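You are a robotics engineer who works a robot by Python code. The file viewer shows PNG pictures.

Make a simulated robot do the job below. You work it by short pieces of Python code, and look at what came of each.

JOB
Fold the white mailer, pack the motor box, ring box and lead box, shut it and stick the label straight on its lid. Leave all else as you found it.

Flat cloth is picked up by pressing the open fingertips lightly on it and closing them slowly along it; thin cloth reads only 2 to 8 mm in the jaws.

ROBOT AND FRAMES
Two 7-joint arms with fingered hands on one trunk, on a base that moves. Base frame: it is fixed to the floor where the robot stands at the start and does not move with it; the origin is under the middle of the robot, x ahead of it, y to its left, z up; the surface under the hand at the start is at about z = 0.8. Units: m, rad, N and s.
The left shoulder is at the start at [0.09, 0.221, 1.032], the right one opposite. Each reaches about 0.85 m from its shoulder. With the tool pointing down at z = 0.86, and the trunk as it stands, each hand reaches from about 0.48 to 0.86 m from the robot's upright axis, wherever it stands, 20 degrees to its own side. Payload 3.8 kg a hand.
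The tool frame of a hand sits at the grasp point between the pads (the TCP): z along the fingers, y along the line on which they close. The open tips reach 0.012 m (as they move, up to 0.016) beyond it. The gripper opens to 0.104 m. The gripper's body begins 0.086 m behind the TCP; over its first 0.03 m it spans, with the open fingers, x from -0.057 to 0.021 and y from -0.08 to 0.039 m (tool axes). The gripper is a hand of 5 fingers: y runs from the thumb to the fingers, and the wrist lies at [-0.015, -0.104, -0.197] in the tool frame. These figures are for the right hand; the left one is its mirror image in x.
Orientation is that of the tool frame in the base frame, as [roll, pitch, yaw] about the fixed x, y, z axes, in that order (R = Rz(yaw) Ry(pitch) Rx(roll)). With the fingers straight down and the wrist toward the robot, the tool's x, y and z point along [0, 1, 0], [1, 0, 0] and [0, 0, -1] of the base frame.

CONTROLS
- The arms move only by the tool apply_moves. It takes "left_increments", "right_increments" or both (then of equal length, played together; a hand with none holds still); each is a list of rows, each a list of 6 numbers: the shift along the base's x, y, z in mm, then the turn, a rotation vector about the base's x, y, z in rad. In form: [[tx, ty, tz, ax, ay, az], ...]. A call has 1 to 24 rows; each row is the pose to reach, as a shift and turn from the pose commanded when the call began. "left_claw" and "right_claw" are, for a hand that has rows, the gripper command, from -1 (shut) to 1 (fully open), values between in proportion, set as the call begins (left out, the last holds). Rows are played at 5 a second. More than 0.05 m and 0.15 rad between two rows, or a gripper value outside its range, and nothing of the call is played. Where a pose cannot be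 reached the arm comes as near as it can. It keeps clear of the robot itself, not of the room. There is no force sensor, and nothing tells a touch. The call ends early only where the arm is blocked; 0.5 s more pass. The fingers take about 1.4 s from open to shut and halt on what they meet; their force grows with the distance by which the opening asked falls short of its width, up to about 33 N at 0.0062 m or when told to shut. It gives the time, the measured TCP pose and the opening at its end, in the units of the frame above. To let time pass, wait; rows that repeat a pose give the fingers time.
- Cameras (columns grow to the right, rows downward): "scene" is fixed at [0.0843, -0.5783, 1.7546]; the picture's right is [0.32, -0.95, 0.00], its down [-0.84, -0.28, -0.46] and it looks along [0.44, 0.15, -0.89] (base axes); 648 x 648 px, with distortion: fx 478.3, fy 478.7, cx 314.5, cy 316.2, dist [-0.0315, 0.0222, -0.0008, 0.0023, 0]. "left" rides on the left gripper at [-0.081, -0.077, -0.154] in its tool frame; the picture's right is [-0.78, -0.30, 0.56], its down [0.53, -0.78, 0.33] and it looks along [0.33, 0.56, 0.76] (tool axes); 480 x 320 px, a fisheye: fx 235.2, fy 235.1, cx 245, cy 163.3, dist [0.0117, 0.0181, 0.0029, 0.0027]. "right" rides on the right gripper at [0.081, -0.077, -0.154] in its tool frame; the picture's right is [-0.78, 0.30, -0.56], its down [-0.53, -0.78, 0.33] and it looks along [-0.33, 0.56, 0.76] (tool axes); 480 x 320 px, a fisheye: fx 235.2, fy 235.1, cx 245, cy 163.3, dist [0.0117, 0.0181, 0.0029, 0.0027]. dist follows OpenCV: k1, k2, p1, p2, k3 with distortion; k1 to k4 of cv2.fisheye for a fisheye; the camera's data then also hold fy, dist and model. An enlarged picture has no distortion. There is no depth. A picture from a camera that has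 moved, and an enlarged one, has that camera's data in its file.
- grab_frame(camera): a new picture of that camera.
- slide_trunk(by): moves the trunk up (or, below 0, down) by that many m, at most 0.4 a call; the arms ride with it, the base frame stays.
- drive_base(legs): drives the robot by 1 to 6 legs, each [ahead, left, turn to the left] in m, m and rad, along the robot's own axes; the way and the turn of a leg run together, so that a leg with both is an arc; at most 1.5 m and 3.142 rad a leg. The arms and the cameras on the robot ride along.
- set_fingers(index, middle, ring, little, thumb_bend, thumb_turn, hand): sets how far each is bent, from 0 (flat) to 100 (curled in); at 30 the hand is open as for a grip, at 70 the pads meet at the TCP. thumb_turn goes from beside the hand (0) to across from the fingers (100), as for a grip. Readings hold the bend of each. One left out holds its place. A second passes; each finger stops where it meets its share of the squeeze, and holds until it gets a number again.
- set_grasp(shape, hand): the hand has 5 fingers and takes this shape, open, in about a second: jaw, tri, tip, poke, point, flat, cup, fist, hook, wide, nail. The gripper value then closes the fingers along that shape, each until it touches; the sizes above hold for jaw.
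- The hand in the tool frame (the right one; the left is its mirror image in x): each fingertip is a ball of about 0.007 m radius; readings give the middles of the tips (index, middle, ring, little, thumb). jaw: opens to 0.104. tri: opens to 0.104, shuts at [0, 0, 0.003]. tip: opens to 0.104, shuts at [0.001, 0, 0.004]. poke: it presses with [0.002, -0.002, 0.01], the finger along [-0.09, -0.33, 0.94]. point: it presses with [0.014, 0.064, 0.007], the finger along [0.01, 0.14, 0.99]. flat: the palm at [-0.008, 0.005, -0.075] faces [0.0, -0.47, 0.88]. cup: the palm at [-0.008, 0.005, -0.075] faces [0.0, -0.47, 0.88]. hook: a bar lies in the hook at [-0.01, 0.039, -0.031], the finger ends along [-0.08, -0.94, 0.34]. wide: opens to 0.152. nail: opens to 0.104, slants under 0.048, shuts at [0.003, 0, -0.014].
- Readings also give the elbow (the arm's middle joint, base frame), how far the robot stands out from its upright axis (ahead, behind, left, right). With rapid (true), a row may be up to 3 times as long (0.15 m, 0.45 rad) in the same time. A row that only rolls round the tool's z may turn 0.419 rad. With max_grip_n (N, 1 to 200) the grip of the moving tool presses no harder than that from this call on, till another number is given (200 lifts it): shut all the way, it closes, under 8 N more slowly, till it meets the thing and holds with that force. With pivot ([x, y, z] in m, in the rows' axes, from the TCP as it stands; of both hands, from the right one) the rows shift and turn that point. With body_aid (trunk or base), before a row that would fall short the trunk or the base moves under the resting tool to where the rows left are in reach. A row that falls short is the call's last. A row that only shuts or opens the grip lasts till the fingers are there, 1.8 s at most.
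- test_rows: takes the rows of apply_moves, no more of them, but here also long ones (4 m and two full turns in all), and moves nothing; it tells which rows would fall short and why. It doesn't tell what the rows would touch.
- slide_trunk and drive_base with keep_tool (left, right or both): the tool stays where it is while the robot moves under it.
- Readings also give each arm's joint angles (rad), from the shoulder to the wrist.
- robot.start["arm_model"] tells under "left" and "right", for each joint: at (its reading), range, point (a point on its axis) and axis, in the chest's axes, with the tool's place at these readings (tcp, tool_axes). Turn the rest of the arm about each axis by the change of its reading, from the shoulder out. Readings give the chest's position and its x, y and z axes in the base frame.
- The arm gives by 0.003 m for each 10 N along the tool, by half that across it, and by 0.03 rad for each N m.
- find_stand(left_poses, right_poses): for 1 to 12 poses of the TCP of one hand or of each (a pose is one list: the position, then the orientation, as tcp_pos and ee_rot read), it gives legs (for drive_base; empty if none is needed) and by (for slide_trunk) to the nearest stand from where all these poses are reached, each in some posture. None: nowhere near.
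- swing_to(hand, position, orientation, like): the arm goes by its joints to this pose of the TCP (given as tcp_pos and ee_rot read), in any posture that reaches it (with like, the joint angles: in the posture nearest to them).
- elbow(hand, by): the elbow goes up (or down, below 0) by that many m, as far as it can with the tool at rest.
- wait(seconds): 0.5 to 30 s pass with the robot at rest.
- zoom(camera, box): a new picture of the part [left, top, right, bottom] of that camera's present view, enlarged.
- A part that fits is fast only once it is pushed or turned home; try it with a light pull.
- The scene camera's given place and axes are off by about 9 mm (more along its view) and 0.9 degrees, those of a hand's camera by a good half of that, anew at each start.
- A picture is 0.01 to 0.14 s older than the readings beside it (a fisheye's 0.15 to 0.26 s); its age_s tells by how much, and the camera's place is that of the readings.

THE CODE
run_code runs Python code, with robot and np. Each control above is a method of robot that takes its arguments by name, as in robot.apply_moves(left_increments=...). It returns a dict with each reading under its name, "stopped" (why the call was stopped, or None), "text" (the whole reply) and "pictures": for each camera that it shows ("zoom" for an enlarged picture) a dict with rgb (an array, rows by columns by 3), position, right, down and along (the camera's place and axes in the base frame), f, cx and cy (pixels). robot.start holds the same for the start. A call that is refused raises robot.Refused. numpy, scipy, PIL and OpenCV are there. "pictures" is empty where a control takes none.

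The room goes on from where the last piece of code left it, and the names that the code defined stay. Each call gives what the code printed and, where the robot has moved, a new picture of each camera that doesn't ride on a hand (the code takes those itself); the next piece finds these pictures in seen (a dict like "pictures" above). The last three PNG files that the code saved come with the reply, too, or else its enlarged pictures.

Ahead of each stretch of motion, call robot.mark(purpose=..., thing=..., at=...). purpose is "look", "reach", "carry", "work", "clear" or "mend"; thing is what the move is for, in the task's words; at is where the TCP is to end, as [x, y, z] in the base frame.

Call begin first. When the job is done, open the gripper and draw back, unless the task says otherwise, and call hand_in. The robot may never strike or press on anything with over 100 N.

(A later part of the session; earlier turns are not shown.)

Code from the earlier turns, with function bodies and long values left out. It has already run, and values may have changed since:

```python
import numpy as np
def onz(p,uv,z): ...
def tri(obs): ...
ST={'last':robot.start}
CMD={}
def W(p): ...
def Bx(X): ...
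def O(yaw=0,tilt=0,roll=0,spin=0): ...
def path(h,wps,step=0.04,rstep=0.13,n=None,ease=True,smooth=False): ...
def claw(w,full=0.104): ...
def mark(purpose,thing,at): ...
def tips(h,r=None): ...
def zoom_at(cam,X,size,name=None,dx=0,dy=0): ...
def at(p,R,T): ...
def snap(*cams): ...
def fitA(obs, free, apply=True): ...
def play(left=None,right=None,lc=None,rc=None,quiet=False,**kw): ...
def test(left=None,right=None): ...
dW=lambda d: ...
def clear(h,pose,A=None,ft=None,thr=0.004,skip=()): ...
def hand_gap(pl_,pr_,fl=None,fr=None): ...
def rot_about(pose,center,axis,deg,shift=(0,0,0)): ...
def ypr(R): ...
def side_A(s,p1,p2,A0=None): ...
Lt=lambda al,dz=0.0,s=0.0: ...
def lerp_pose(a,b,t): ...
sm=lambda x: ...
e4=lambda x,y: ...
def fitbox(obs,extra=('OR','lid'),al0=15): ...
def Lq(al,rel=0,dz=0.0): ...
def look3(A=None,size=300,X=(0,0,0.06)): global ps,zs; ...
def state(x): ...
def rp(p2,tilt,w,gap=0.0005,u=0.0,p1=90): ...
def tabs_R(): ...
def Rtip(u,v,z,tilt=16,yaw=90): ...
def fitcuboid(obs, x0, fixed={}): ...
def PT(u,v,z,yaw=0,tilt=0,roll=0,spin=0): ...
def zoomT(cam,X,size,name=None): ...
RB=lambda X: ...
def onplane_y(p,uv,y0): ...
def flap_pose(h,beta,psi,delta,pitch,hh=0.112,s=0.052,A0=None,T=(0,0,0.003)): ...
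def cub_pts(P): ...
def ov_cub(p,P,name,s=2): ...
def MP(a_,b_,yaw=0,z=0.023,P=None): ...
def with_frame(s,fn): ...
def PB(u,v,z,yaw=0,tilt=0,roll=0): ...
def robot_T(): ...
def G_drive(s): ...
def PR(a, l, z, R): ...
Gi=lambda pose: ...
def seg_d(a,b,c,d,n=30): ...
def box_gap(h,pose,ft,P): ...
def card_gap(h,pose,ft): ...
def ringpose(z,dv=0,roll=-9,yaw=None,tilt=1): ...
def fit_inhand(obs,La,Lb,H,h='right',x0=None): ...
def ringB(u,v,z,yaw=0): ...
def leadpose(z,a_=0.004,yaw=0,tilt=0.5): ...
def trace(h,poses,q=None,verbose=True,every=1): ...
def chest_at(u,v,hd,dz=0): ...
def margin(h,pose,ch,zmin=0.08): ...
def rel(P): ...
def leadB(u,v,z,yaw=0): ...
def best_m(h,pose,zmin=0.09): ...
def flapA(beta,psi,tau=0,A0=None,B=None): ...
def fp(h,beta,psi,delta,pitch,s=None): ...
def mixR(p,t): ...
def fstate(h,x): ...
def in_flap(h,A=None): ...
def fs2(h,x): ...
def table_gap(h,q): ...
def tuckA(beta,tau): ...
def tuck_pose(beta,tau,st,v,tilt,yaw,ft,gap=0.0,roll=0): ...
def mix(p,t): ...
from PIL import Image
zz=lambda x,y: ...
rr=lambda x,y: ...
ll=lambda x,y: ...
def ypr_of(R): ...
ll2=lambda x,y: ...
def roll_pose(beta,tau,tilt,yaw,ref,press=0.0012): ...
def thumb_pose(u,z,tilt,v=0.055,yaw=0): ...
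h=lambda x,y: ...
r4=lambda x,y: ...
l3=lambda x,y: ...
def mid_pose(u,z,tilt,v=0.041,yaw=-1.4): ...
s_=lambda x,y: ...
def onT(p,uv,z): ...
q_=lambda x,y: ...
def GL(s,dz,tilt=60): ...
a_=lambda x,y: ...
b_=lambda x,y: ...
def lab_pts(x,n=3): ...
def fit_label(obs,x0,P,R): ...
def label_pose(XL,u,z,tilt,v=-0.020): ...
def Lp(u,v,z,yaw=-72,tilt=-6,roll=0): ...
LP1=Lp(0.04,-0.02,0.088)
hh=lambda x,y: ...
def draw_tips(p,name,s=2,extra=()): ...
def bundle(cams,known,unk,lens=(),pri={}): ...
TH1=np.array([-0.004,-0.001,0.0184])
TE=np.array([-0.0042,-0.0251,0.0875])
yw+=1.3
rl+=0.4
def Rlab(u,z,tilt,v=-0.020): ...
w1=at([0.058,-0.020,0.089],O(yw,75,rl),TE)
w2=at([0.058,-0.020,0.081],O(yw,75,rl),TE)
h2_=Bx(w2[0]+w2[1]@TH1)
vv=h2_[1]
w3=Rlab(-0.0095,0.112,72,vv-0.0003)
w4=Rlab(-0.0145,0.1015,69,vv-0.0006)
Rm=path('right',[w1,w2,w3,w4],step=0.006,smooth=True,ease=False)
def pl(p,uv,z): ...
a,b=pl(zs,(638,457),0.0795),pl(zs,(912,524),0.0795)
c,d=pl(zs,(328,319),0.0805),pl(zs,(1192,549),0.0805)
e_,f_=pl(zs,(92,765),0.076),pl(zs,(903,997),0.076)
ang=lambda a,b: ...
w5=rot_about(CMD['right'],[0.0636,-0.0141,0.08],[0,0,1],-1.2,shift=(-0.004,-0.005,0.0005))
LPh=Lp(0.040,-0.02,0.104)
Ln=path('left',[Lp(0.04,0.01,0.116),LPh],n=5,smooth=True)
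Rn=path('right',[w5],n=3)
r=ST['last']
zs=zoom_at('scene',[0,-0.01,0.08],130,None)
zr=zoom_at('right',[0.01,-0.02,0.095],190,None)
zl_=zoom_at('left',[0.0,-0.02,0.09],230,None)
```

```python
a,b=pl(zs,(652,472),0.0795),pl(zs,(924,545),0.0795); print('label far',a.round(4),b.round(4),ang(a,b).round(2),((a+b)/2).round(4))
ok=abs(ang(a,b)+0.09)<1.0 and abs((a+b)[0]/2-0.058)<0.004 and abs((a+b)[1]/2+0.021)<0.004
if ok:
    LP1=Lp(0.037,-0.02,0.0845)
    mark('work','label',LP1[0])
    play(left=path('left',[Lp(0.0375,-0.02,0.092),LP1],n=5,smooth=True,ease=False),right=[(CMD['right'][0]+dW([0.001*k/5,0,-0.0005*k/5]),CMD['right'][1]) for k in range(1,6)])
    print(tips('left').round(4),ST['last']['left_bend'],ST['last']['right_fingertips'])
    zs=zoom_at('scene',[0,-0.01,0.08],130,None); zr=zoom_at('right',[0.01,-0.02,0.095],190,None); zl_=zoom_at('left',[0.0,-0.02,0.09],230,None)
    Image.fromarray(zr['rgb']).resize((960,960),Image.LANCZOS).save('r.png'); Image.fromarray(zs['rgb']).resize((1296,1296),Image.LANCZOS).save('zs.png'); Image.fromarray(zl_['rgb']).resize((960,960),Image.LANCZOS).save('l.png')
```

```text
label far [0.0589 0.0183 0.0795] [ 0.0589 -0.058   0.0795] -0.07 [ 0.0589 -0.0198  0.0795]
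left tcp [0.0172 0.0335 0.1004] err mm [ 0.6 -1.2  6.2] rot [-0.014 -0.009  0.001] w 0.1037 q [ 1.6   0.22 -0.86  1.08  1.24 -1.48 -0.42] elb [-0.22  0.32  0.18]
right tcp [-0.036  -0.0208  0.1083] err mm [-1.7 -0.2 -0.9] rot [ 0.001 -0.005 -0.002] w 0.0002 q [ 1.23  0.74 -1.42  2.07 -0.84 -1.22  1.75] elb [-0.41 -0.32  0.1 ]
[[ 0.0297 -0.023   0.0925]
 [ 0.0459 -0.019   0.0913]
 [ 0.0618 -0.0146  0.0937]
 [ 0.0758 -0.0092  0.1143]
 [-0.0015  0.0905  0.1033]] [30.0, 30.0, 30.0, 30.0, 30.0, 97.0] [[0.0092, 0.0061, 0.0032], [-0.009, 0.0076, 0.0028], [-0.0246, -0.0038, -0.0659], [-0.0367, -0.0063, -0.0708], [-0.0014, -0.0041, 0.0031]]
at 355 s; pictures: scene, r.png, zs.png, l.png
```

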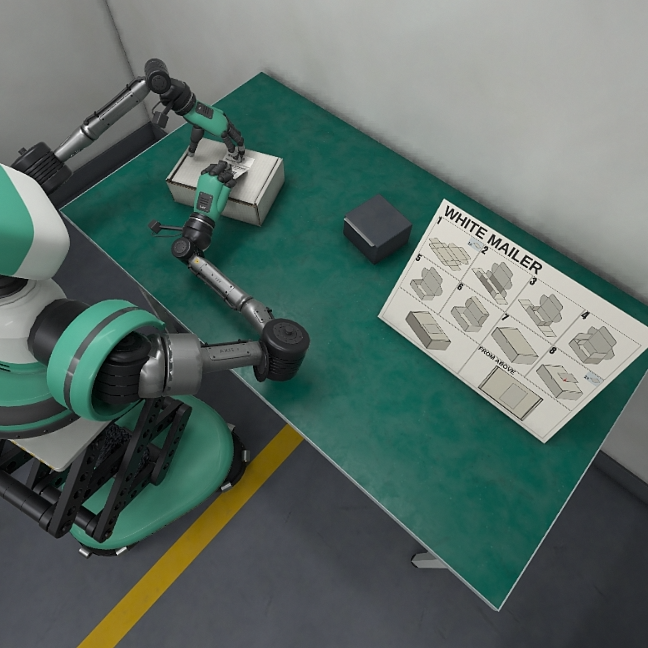

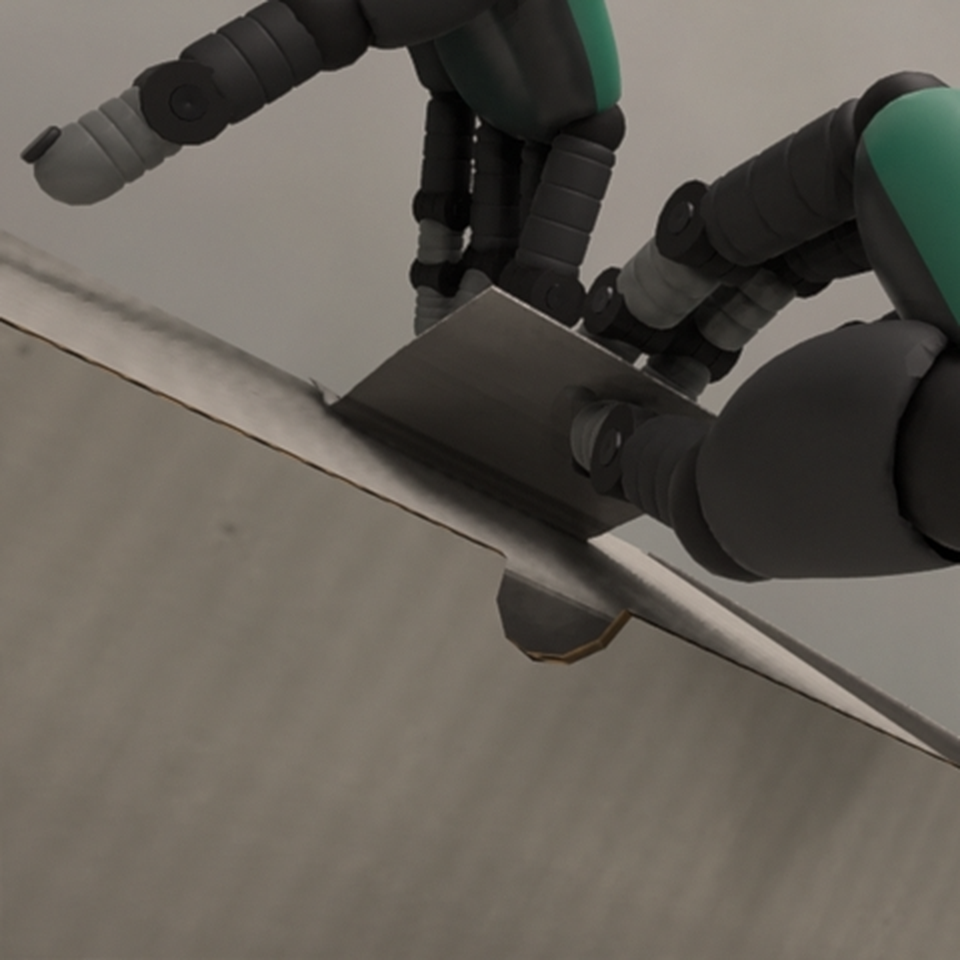

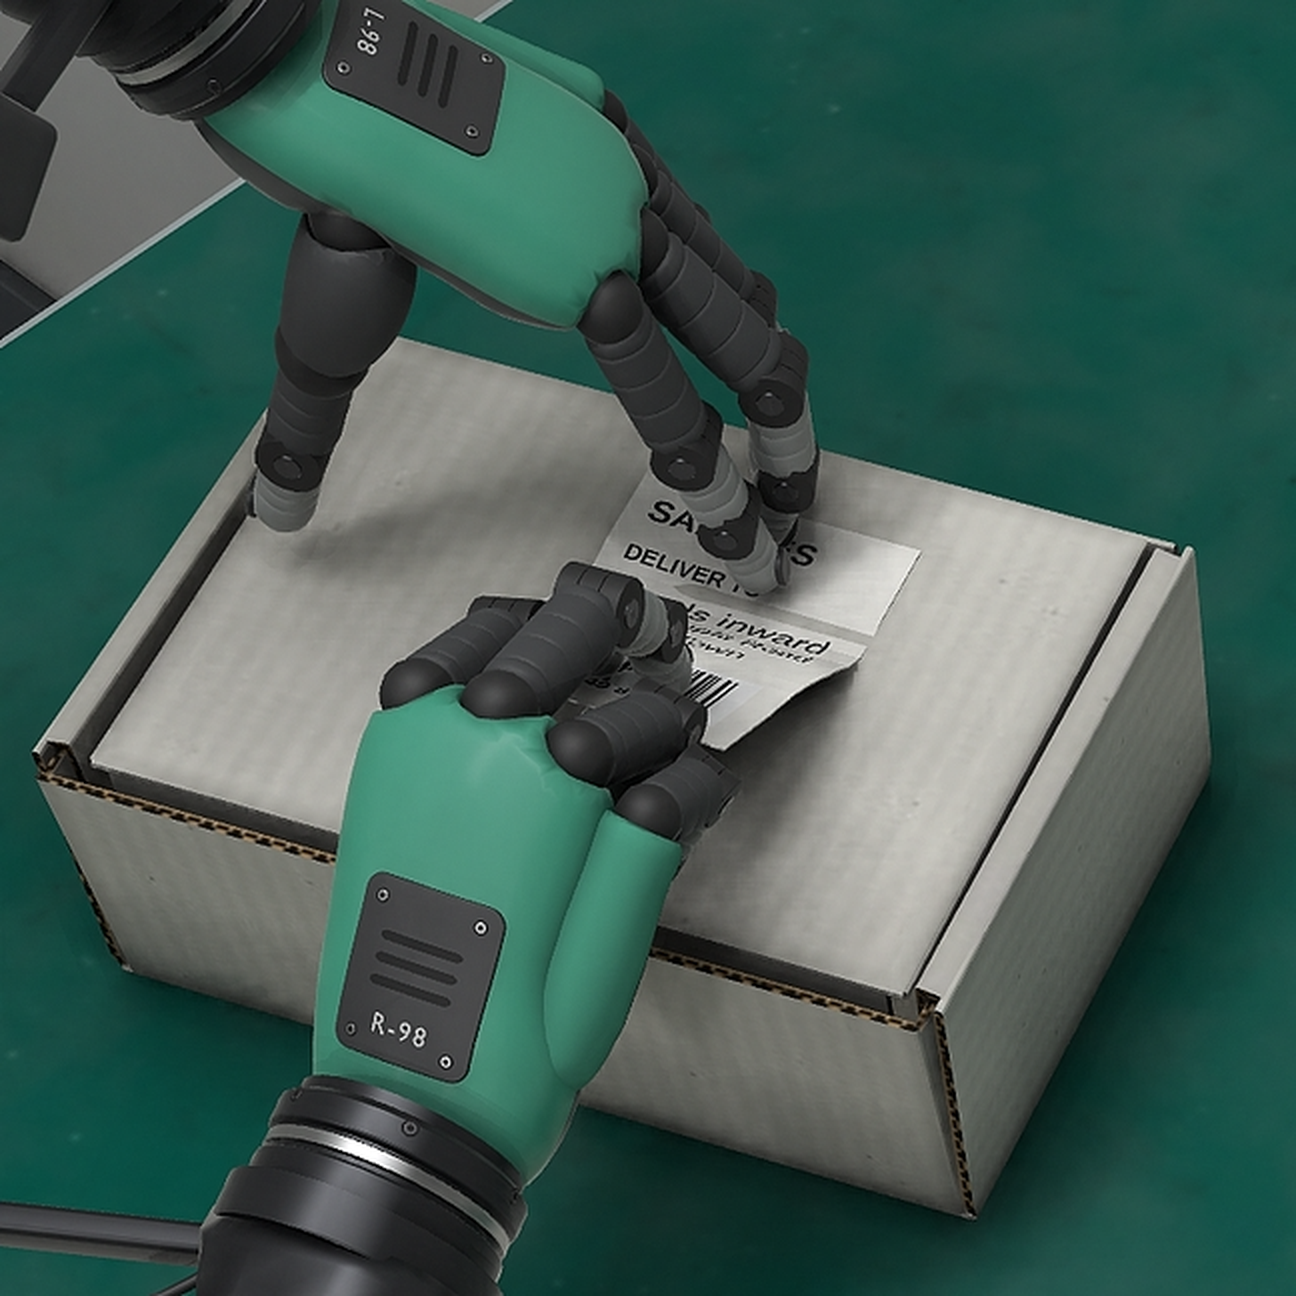

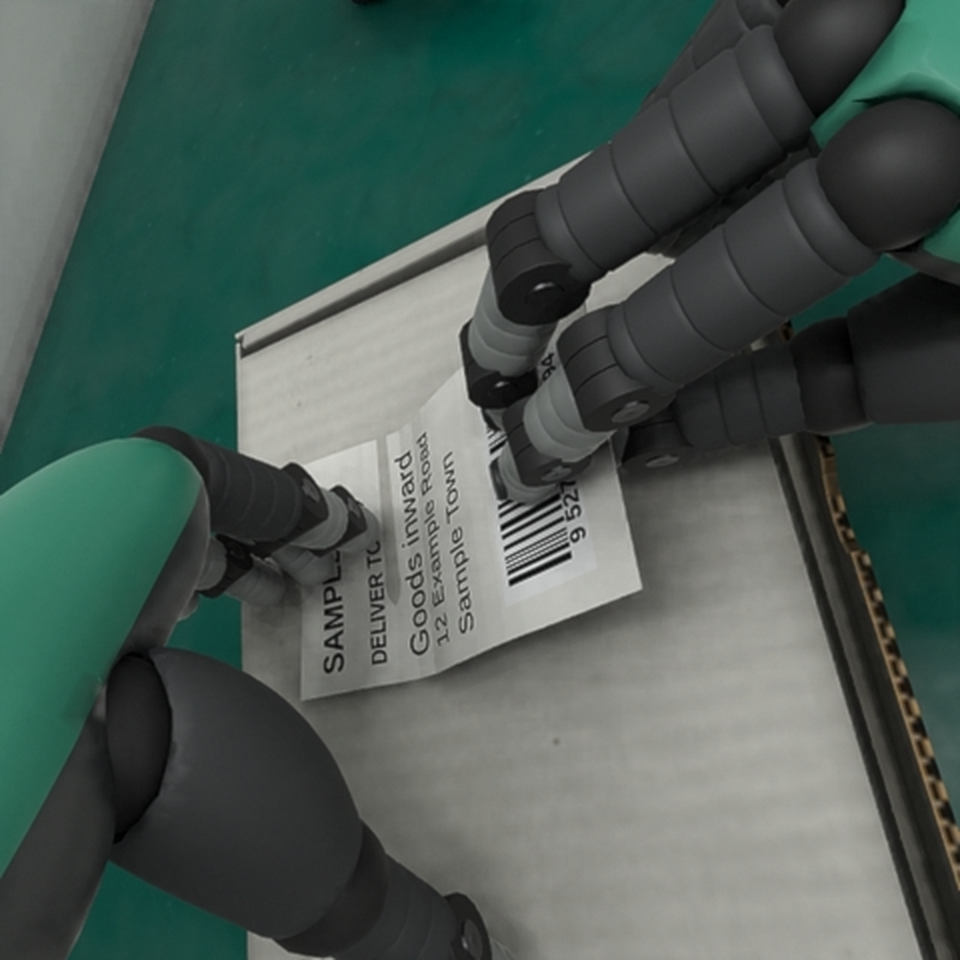

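```python
z1=zoom_at('scene',[0.015,-0.025,0.08],54,None); z2=zoom_at('left',[0.025,-0.02,0.08],110,None); z3=zoom_at('right',[0.03,0.0,0.082],60,None)
for z_,n,s in ((z1,'zs.png',1100),(z2,'l.png',960),(z3,'r.png',960)): Image.fromarray(z_['rgb']).resize((s,s),Image.LANCZOS).save(n)
```

```text
at 355 s; pictures: zs.png, l.png, r.png
```

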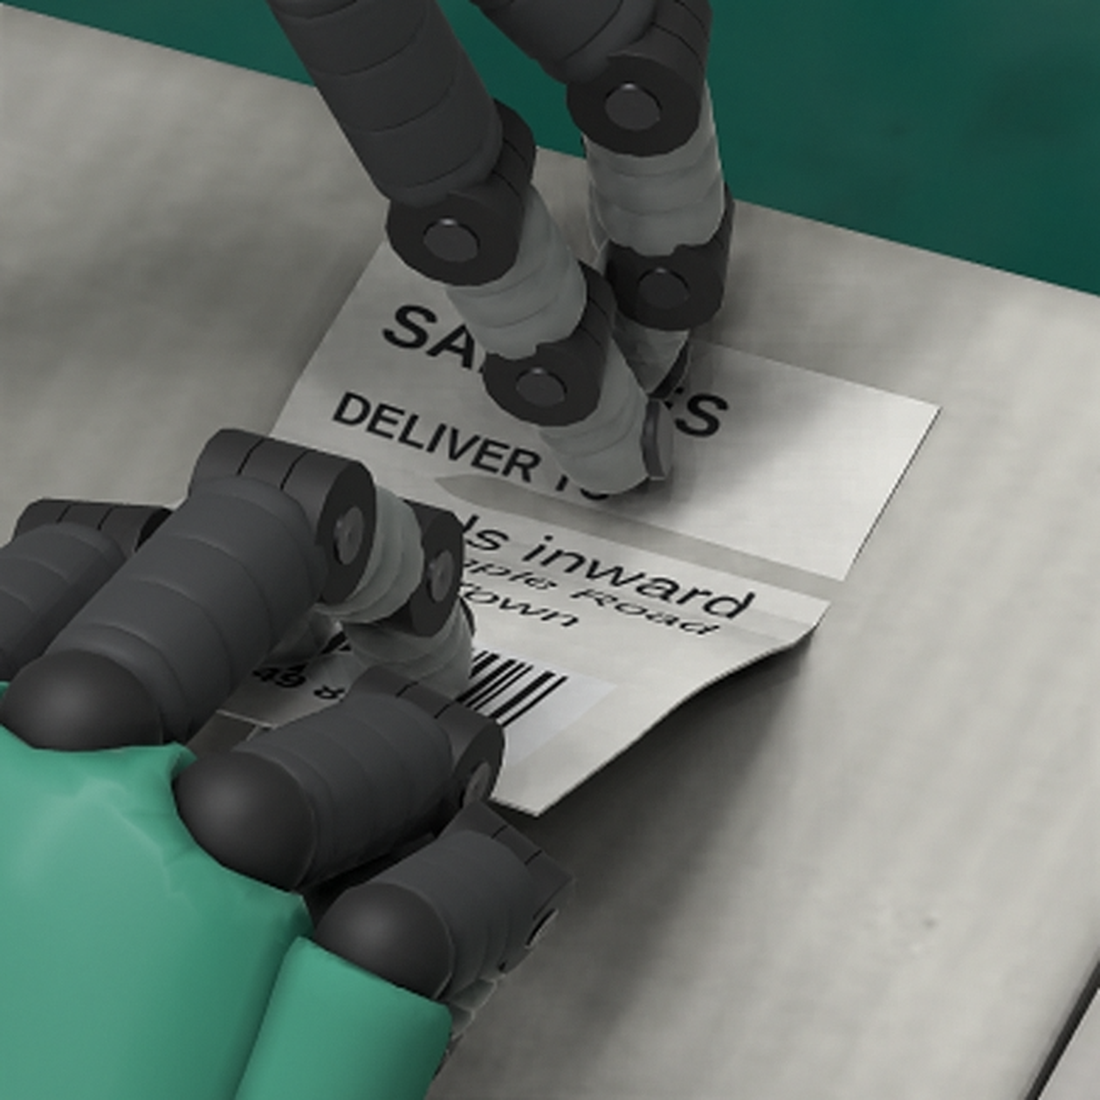

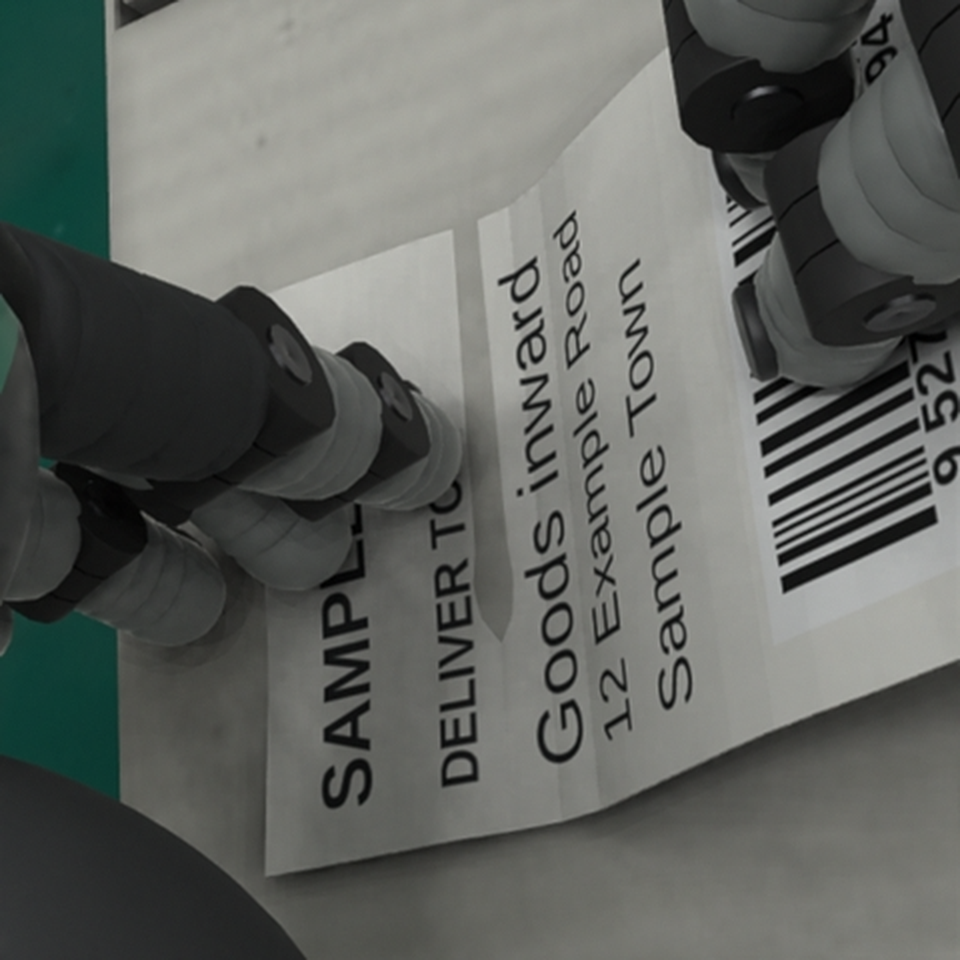

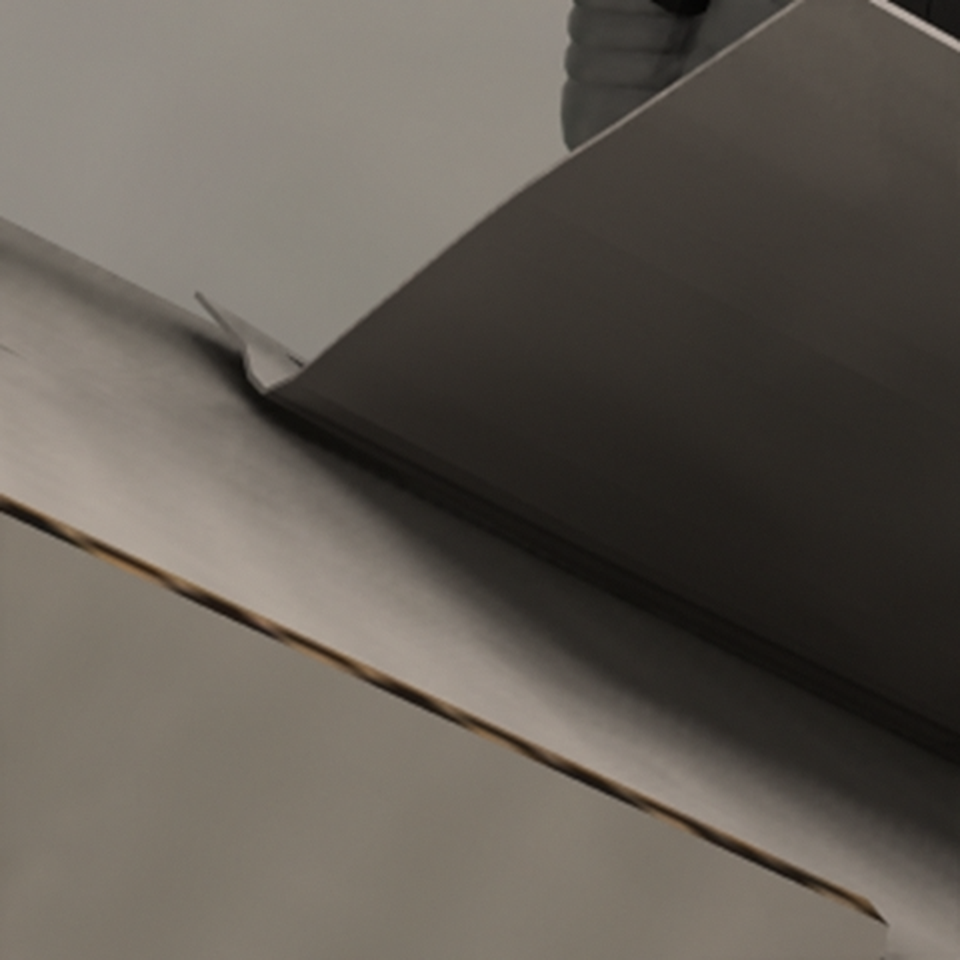

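```python
P0,R0=CMD['right']; LP2=Lp(0.037,-0.02,0.0875)
mark('clear','label',P0+dW([-0.05,0,0.012]))
play(left=[LP2],right=[(P0+dW([0,0,0.001]),R0)],rc=claw(0.018),max_grip_n=200,quiet=True)
print(ST['last']['right_gripper_width'],ST['last']['right_fingertips'])
Ro=path('right',[(P0+dW([-0.025,0,0.005]),R0),(P0+dW([-0.05,0,0.012]),R0)],n=5,smooth=True)
play(right=Ro)
print(tips('left').round(4))
zs=zoom_at('scene',[0,-0.01,0.08],110,None); zr=zoom_at('right',[0.0,-0.02,0.085],110,None); zl_=zoom_at('left',[0.0,-0.02,0.08],200,None)
Image.fromarray(zr['rgb']).resize((960,960),Image.LANCZOS).save('r.png'); Image.fromarray(zs['rgb']).resize((1296,1296),Image.LANCZOS).save('zs.png'); Image.fromarray(zl_['rgb']).resize((960,960),Image.LANCZOS).save('l.png')
```

```text
0.0015 [[0.009, 0.0088, 0.0038], [-0.0094, 0.0092, 0.0044], [-0.0246, -0.0038, -0.0659], [-0.0367, -0.0063, -0.0708], [-0.0017, -0.0072, 0.0033]]
left tcp [0.0173 0.0343 0.0964] err mm [ 0.7 -0.4 -0.8] rot [-0.001  0.001 -0.001] w 0.1039 q [ 1.61  0.21 -0.87  1.07  1.24 -1.49 -0.42] elb [-0.23  0.32  0.19]
right tcp [-0.0845 -0.0202  0.1207] err mm [-0.1  0.4 -0.5] rot [-0.    -0.005 -0.002] w 0.0173 q [ 1.2   0.82 -1.44  2.26 -0.86 -1.31  1.68] elb [-0.43 -0.33  0.11]
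[[ 0.0296 -0.0222  0.0877]
 [ 0.0457 -0.0182  0.0863]
 [ 0.0617 -0.0139  0.0886]
 [ 0.0759 -0.0088  0.1092]
 [-0.0012  0.0913  0.1002]]
at 357 s; pictures: scene, r.png, zs.png, l.png
```

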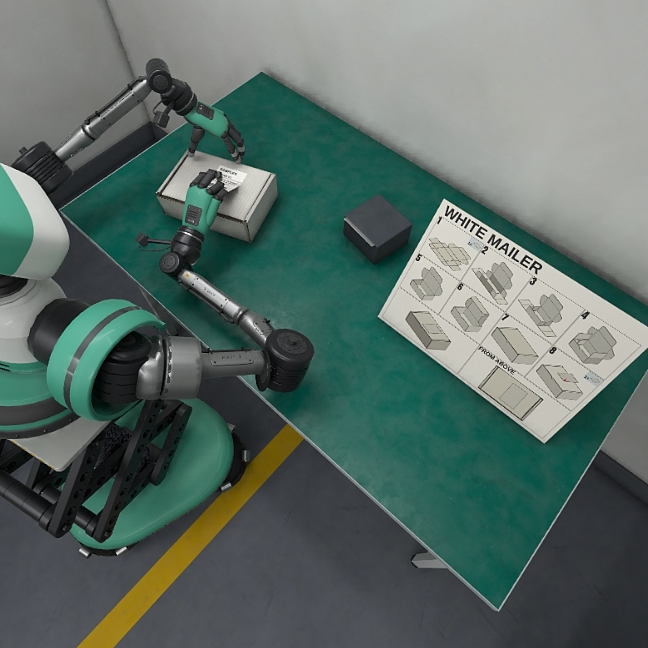

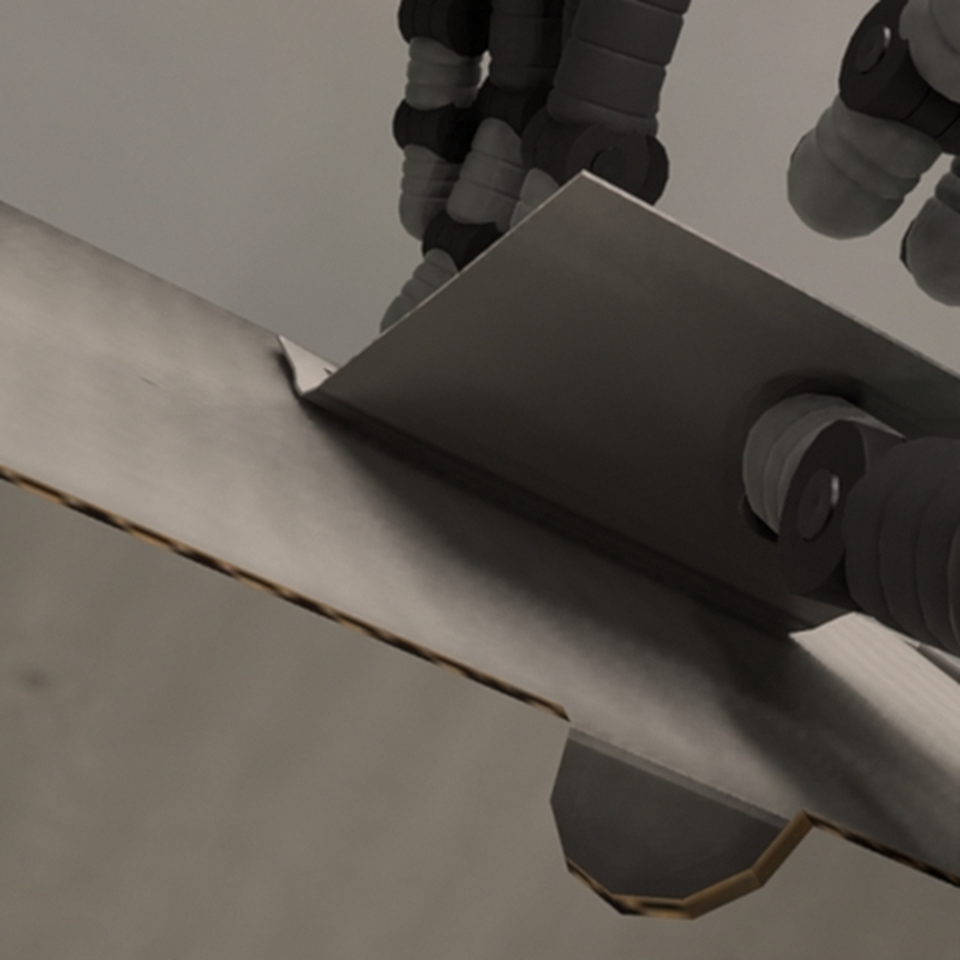

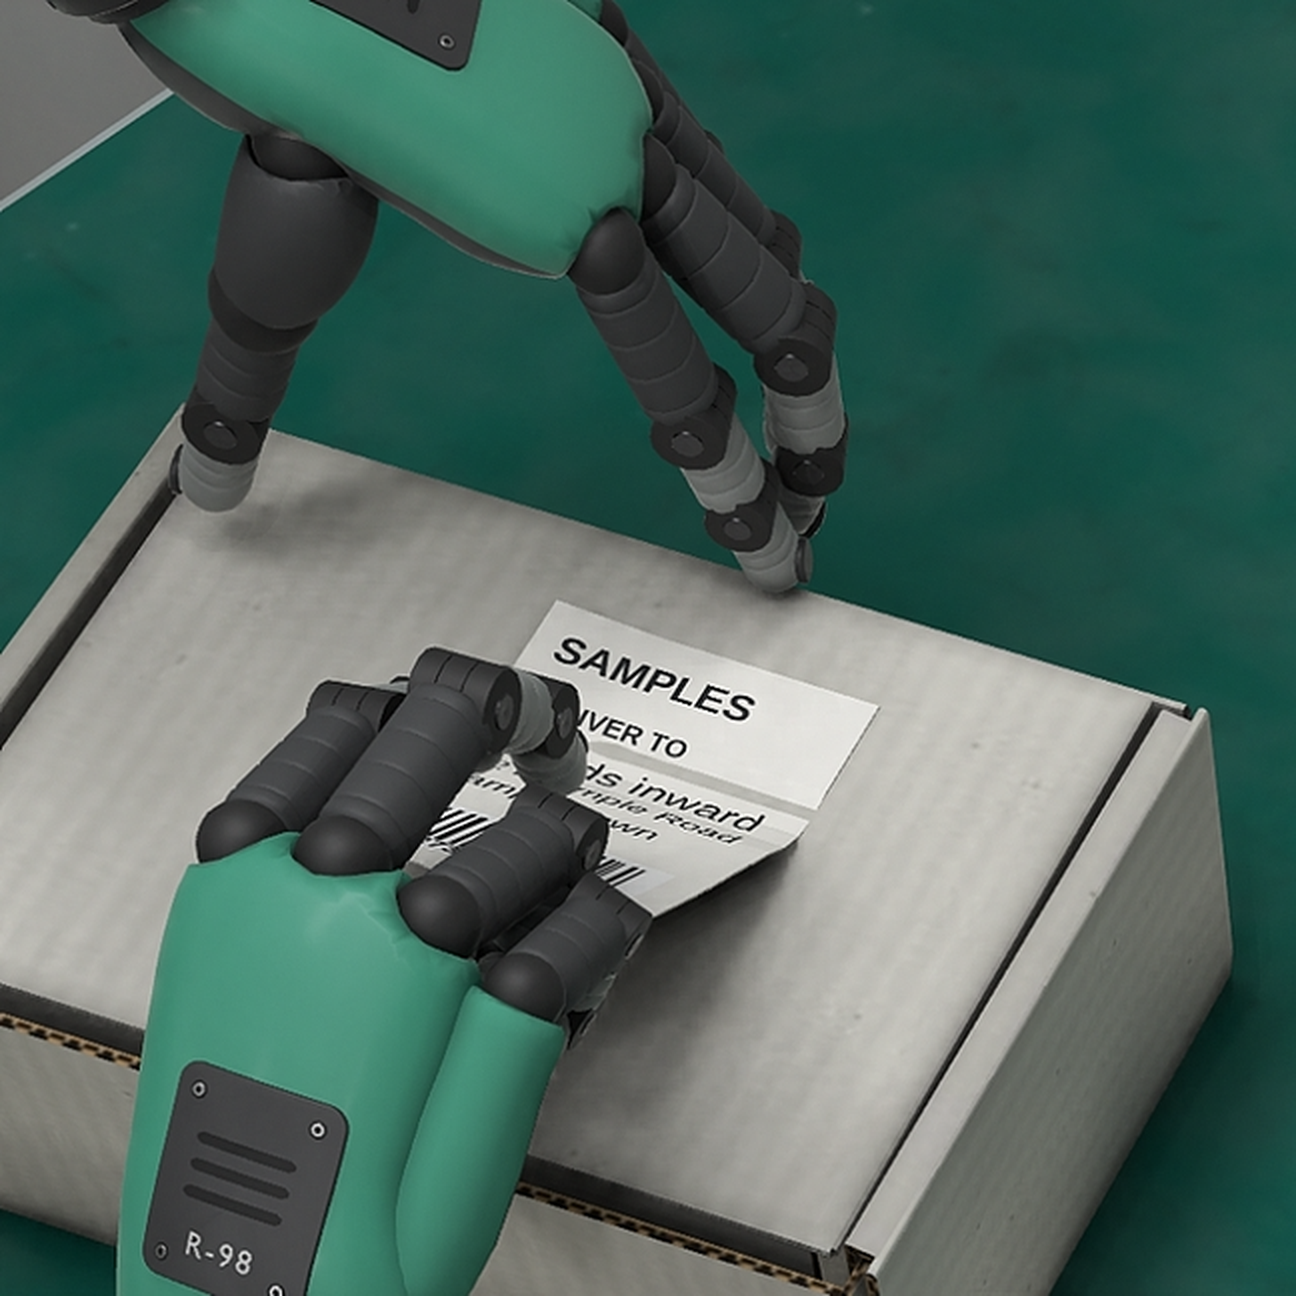

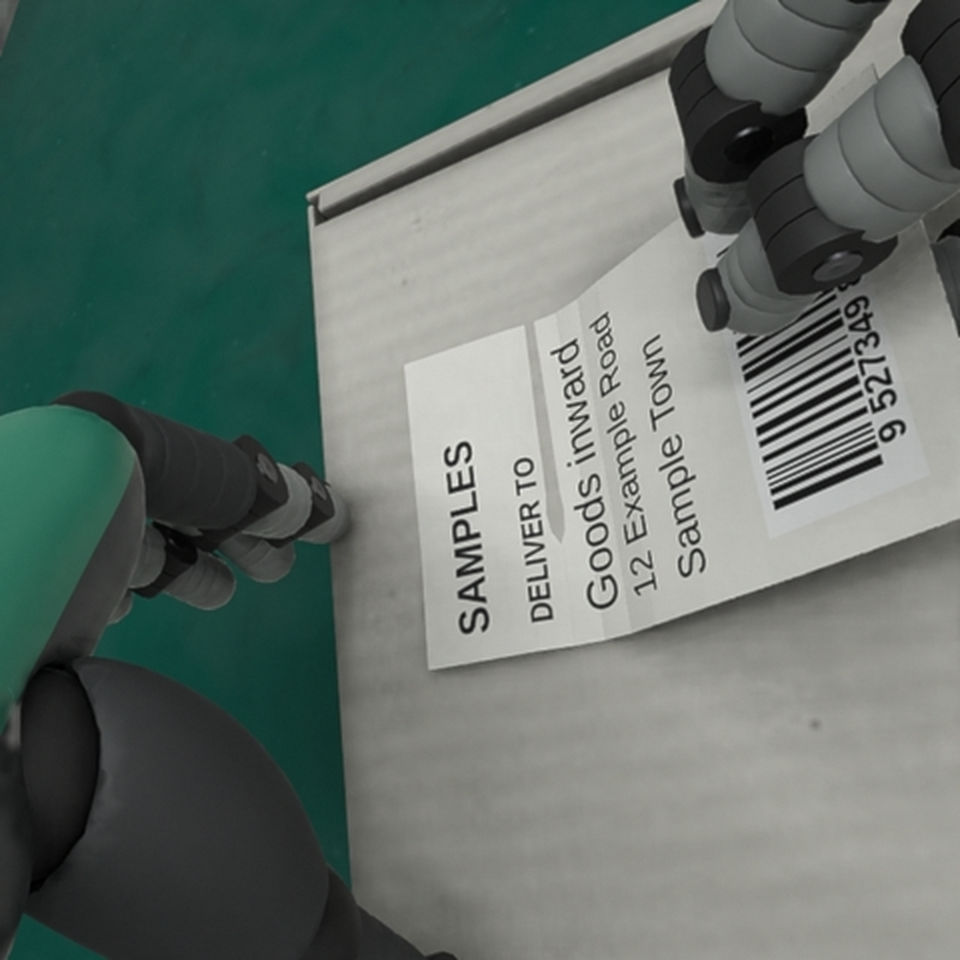

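```python
zs0=zoom_at('scene',[-0.045,0,0.06],130,None); Image.fromarray(zs0['rgb']).resize((1296,1296),Image.LANCZOS).save('zs.png')
ps=snap('left','right'); Image.fromarray(ps['left']['rgb']).resize((1440,960),Image.LANCZOS).save('l.png'); Image.fromarray(ps['right']['rgb']).resize((1440,960),Image.LANCZOS).save('r.png')
print(ST['last']['right_fingertips'],tips('right').round(4))
```

```text
[[0.0088, 0.0154, 0.0045], [-0.0089, 0.0154, 0.003], [-0.0253, -0.0068, -0.0562], [-0.0352, -0.0094, -0.0617], [0.0, -0.0161, 0.0028]] [[-0.0746 -0.0121  0.1338]
 [-0.0765 -0.0298  0.1337]
 [-0.1402 -0.0444  0.1333]
 [-0.1465 -0.0541  0.1325]
 [-0.0875 -0.0196  0.1046]]
at 357 s; pictures: zs.png, l.png, r.png
```

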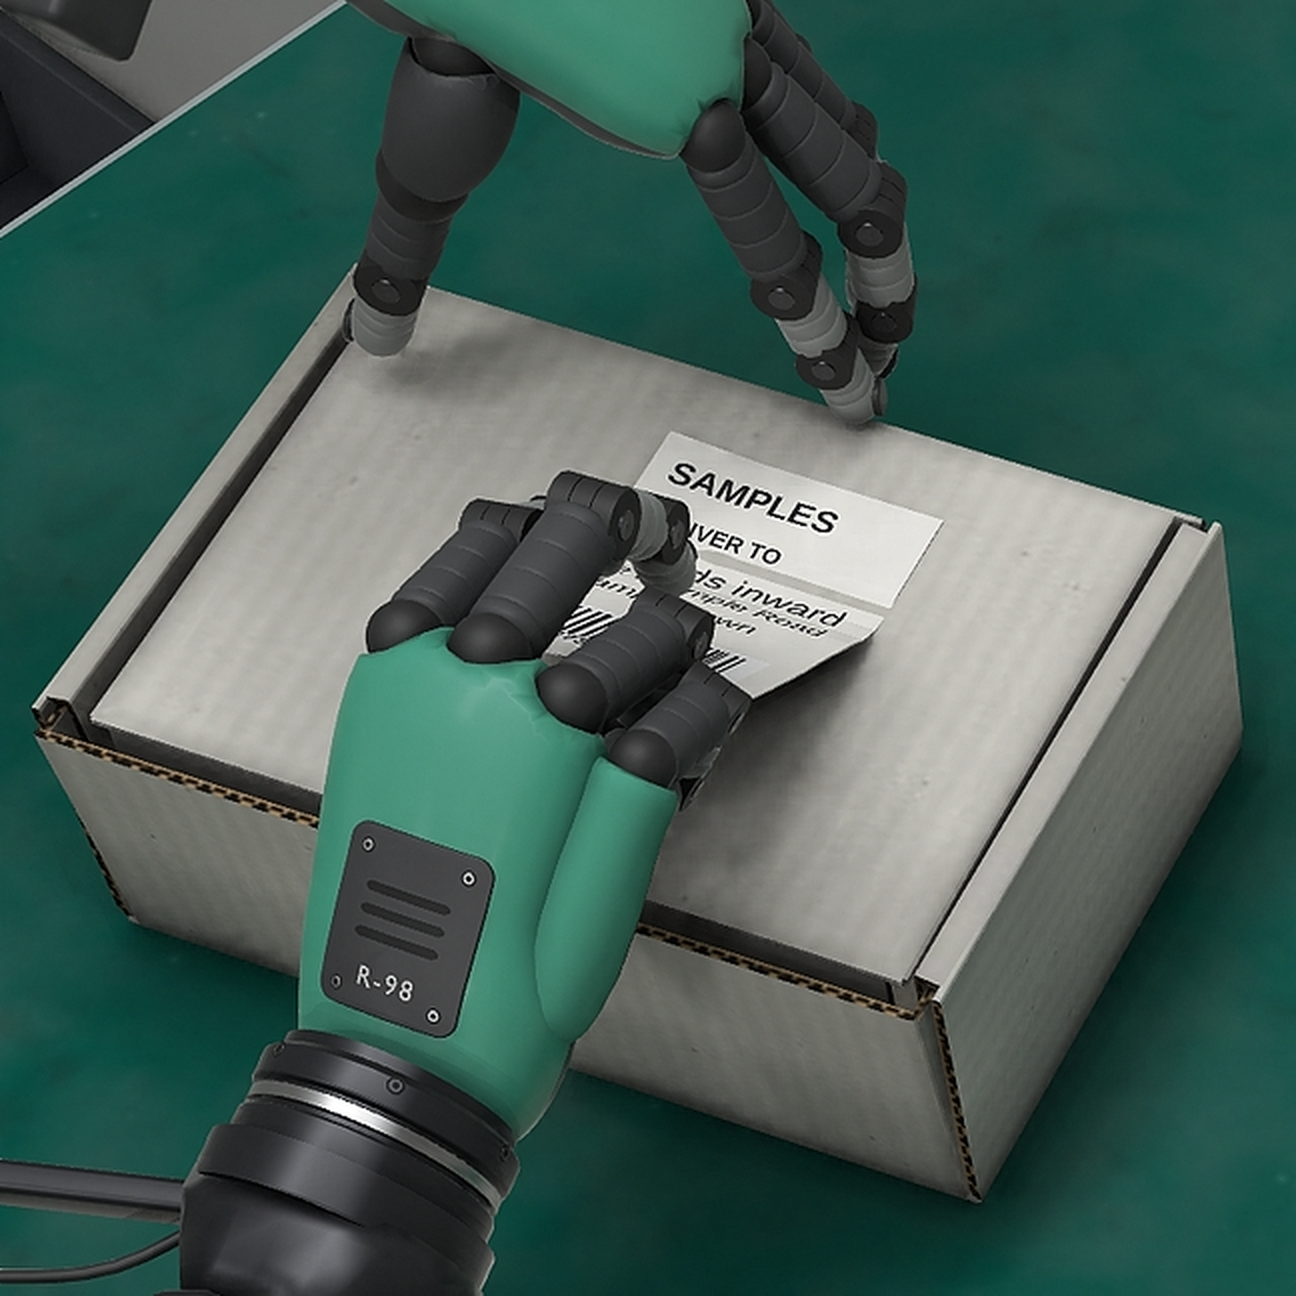

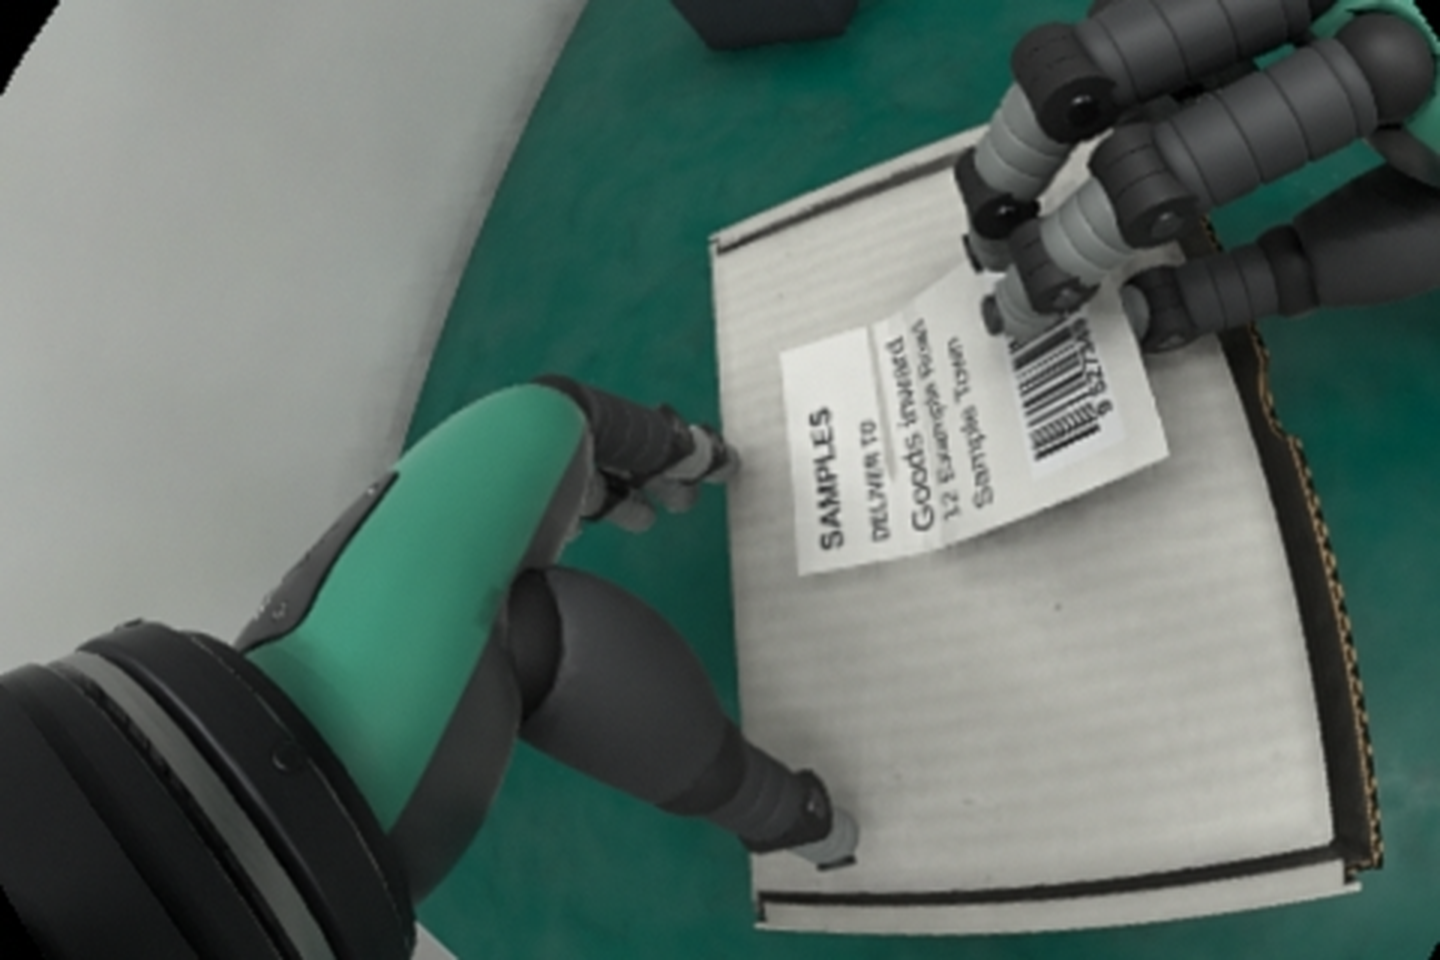

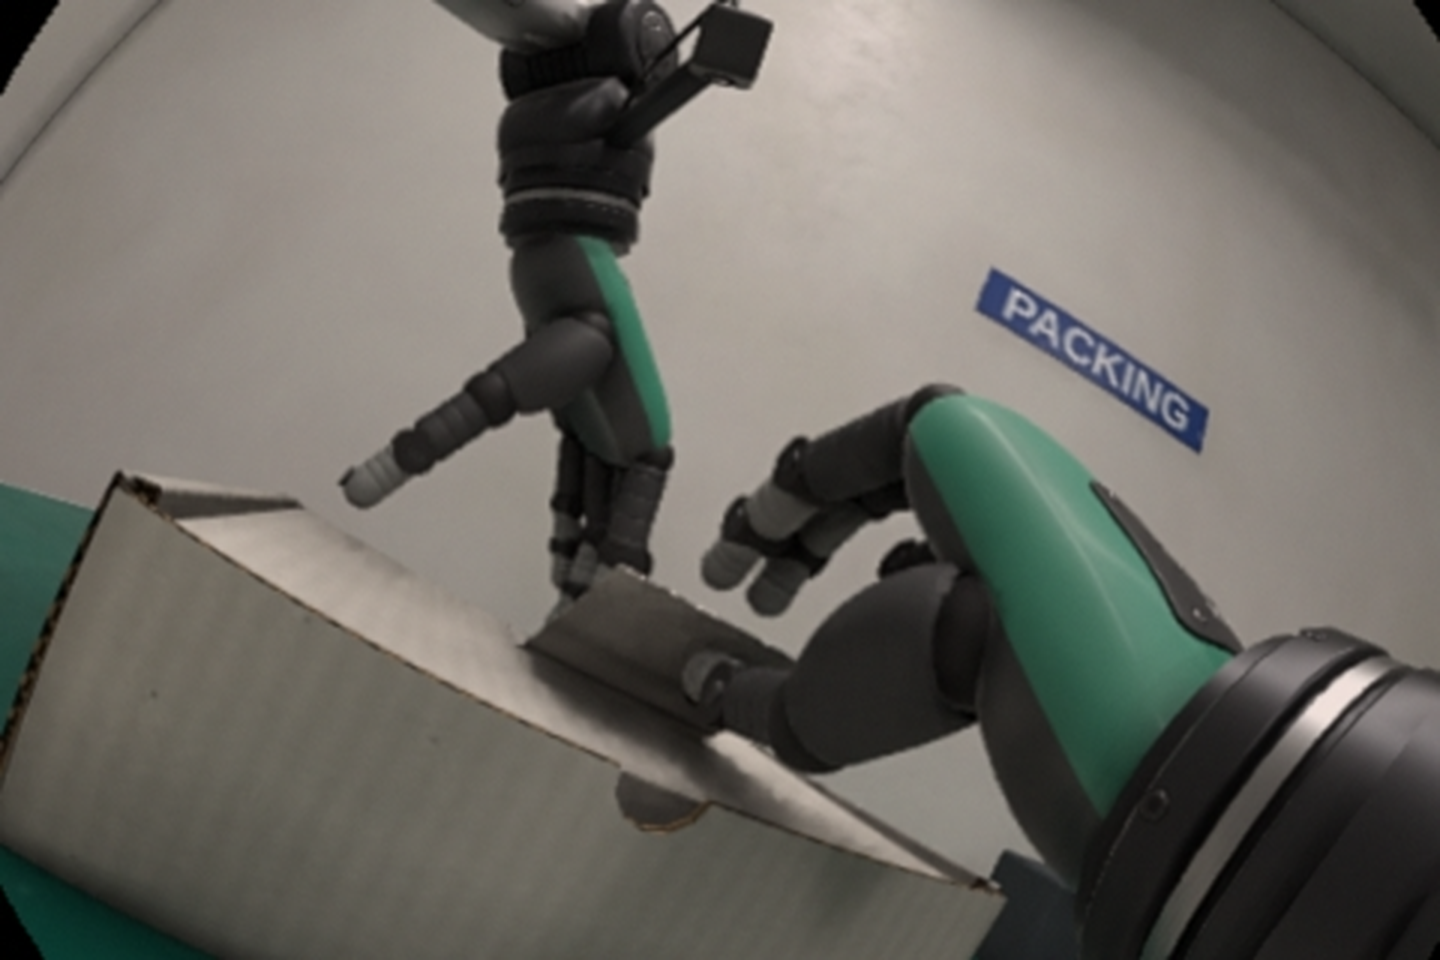

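```python
t3=lambda x,y:((x+0.5)/3-0.5,(y+0.5)/3-0.5)
obs=[(zs0,h(1220,524),'OR',(0.081,-0.201)),(zs0,h(938,996),'OR',(-0.081,-0.201)),(zs0,h(34,707),'OL',(-0.081,0.201)),(zs0,h(979,1199),'OR',(-0.081,-0.121)),(zs0,h(131,920),'OL',(-0.081,0.121)),(zs0,h(92,719),'lid',(0.314,0.111)),(zs0,h(904,981),'lid',(0.314,-0.111)),(zs0,h(354,264),'OL',(0.081,0.201)),
(ps['left'],t3(757,926),'OL',(0.081,0.201)),(ps['left'],t3(1361,886),'OL',(-0.081,0.201)),(ps['left'],t3(711,238),'OR',(0.081,-0.201)),(ps['left'],t3(1334,842),'lid',(0.314,0.111))]
A=fitA(obs,['du','dv','th'])
a,b=pl(zs0,(671,432),0.0795),pl(zs0,(944,521),0.0795); c,d=pl(zs0,(354,264),0.0805),pl(zs0,(1220,524),0.0805); e_,f_=pl(zs0,(92,719),0.076),pl(zs0,(904,981),0.076)
print('label far',a.round(4),b.round(4),ang(a,b).round(2)); print('box back',c.round(4),d.round(4),ang(c,d).round(2)); print('lid front',ang(e_,f_).round(2))
g=pl(zs0,(892,608),0.0795); print('right side dir',np.degrees(np.arctan2((b-g)[1],(b-g)[0])).round(1),g.round(4))
pL=lambda uv,z=0.0795:Bx(onz(ps['left'],[t3(*uv)],W([0,0,z])[2])[0]); a,b=pL((798,575)),pL((781,352)); print('L cam',a.round(4),b.round(4),ang(a,b).round(2),ang(pL((757,926),0.0805),pL((711,238),0.0805)).round(2))
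X,e=tri([(ps['left'],np.array(t3(1168,456))),(ps['right'],np.array(t3(620,564)))]); print('NL',Bx(X).round(4),e); print(tips('right').round(4),tips('left').round(4))
```

```text
{'du': -49.6, 'dv': 0.5, 'th': -1.7} res mm [4.2 2.7 1.2 1.6 0.9 1.3 0.1 1.7 3.1 2.9 1.  2. ]
frame in T [ 0.1075 -0.0087  0.0007] 23.489470148257634
label far [0.0574 0.0181 0.0795] [ 0.0552 -0.0593  0.0795] -1.61
box back [0.0795 0.1209 0.0805] [ 0.0786 -0.1245  0.0805] -0.21
lid front -0.18
right side dir 0.8 [ 0.0243 -0.0598  0.0795]
L cam [0.0601 0.018  0.0795] [ 0.0582 -0.0587  0.0795] -1.37 0.1
NL [-0.0465  0.0199  0.1161] [array([-0. ,  0.3]), array([0.3, 0. ])]
[[-0.0246 -0.0134  0.1338]
 [-0.026  -0.0311  0.1337]
 [-0.0892 -0.0475  0.1333]
 [-0.0952 -0.0574  0.1325]
 [-0.0373 -0.0212  0.1046]] [[ 0.0798 -0.0203  0.0877]
 [ 0.0958 -0.0159  0.0863]
 [ 0.1117 -0.0111  0.0886]
 [ 0.1258 -0.0056  0.1092]
 [ 0.0457  0.0922  0.1002]]
at 357 s; pictures: none, as the robot has not moved
```

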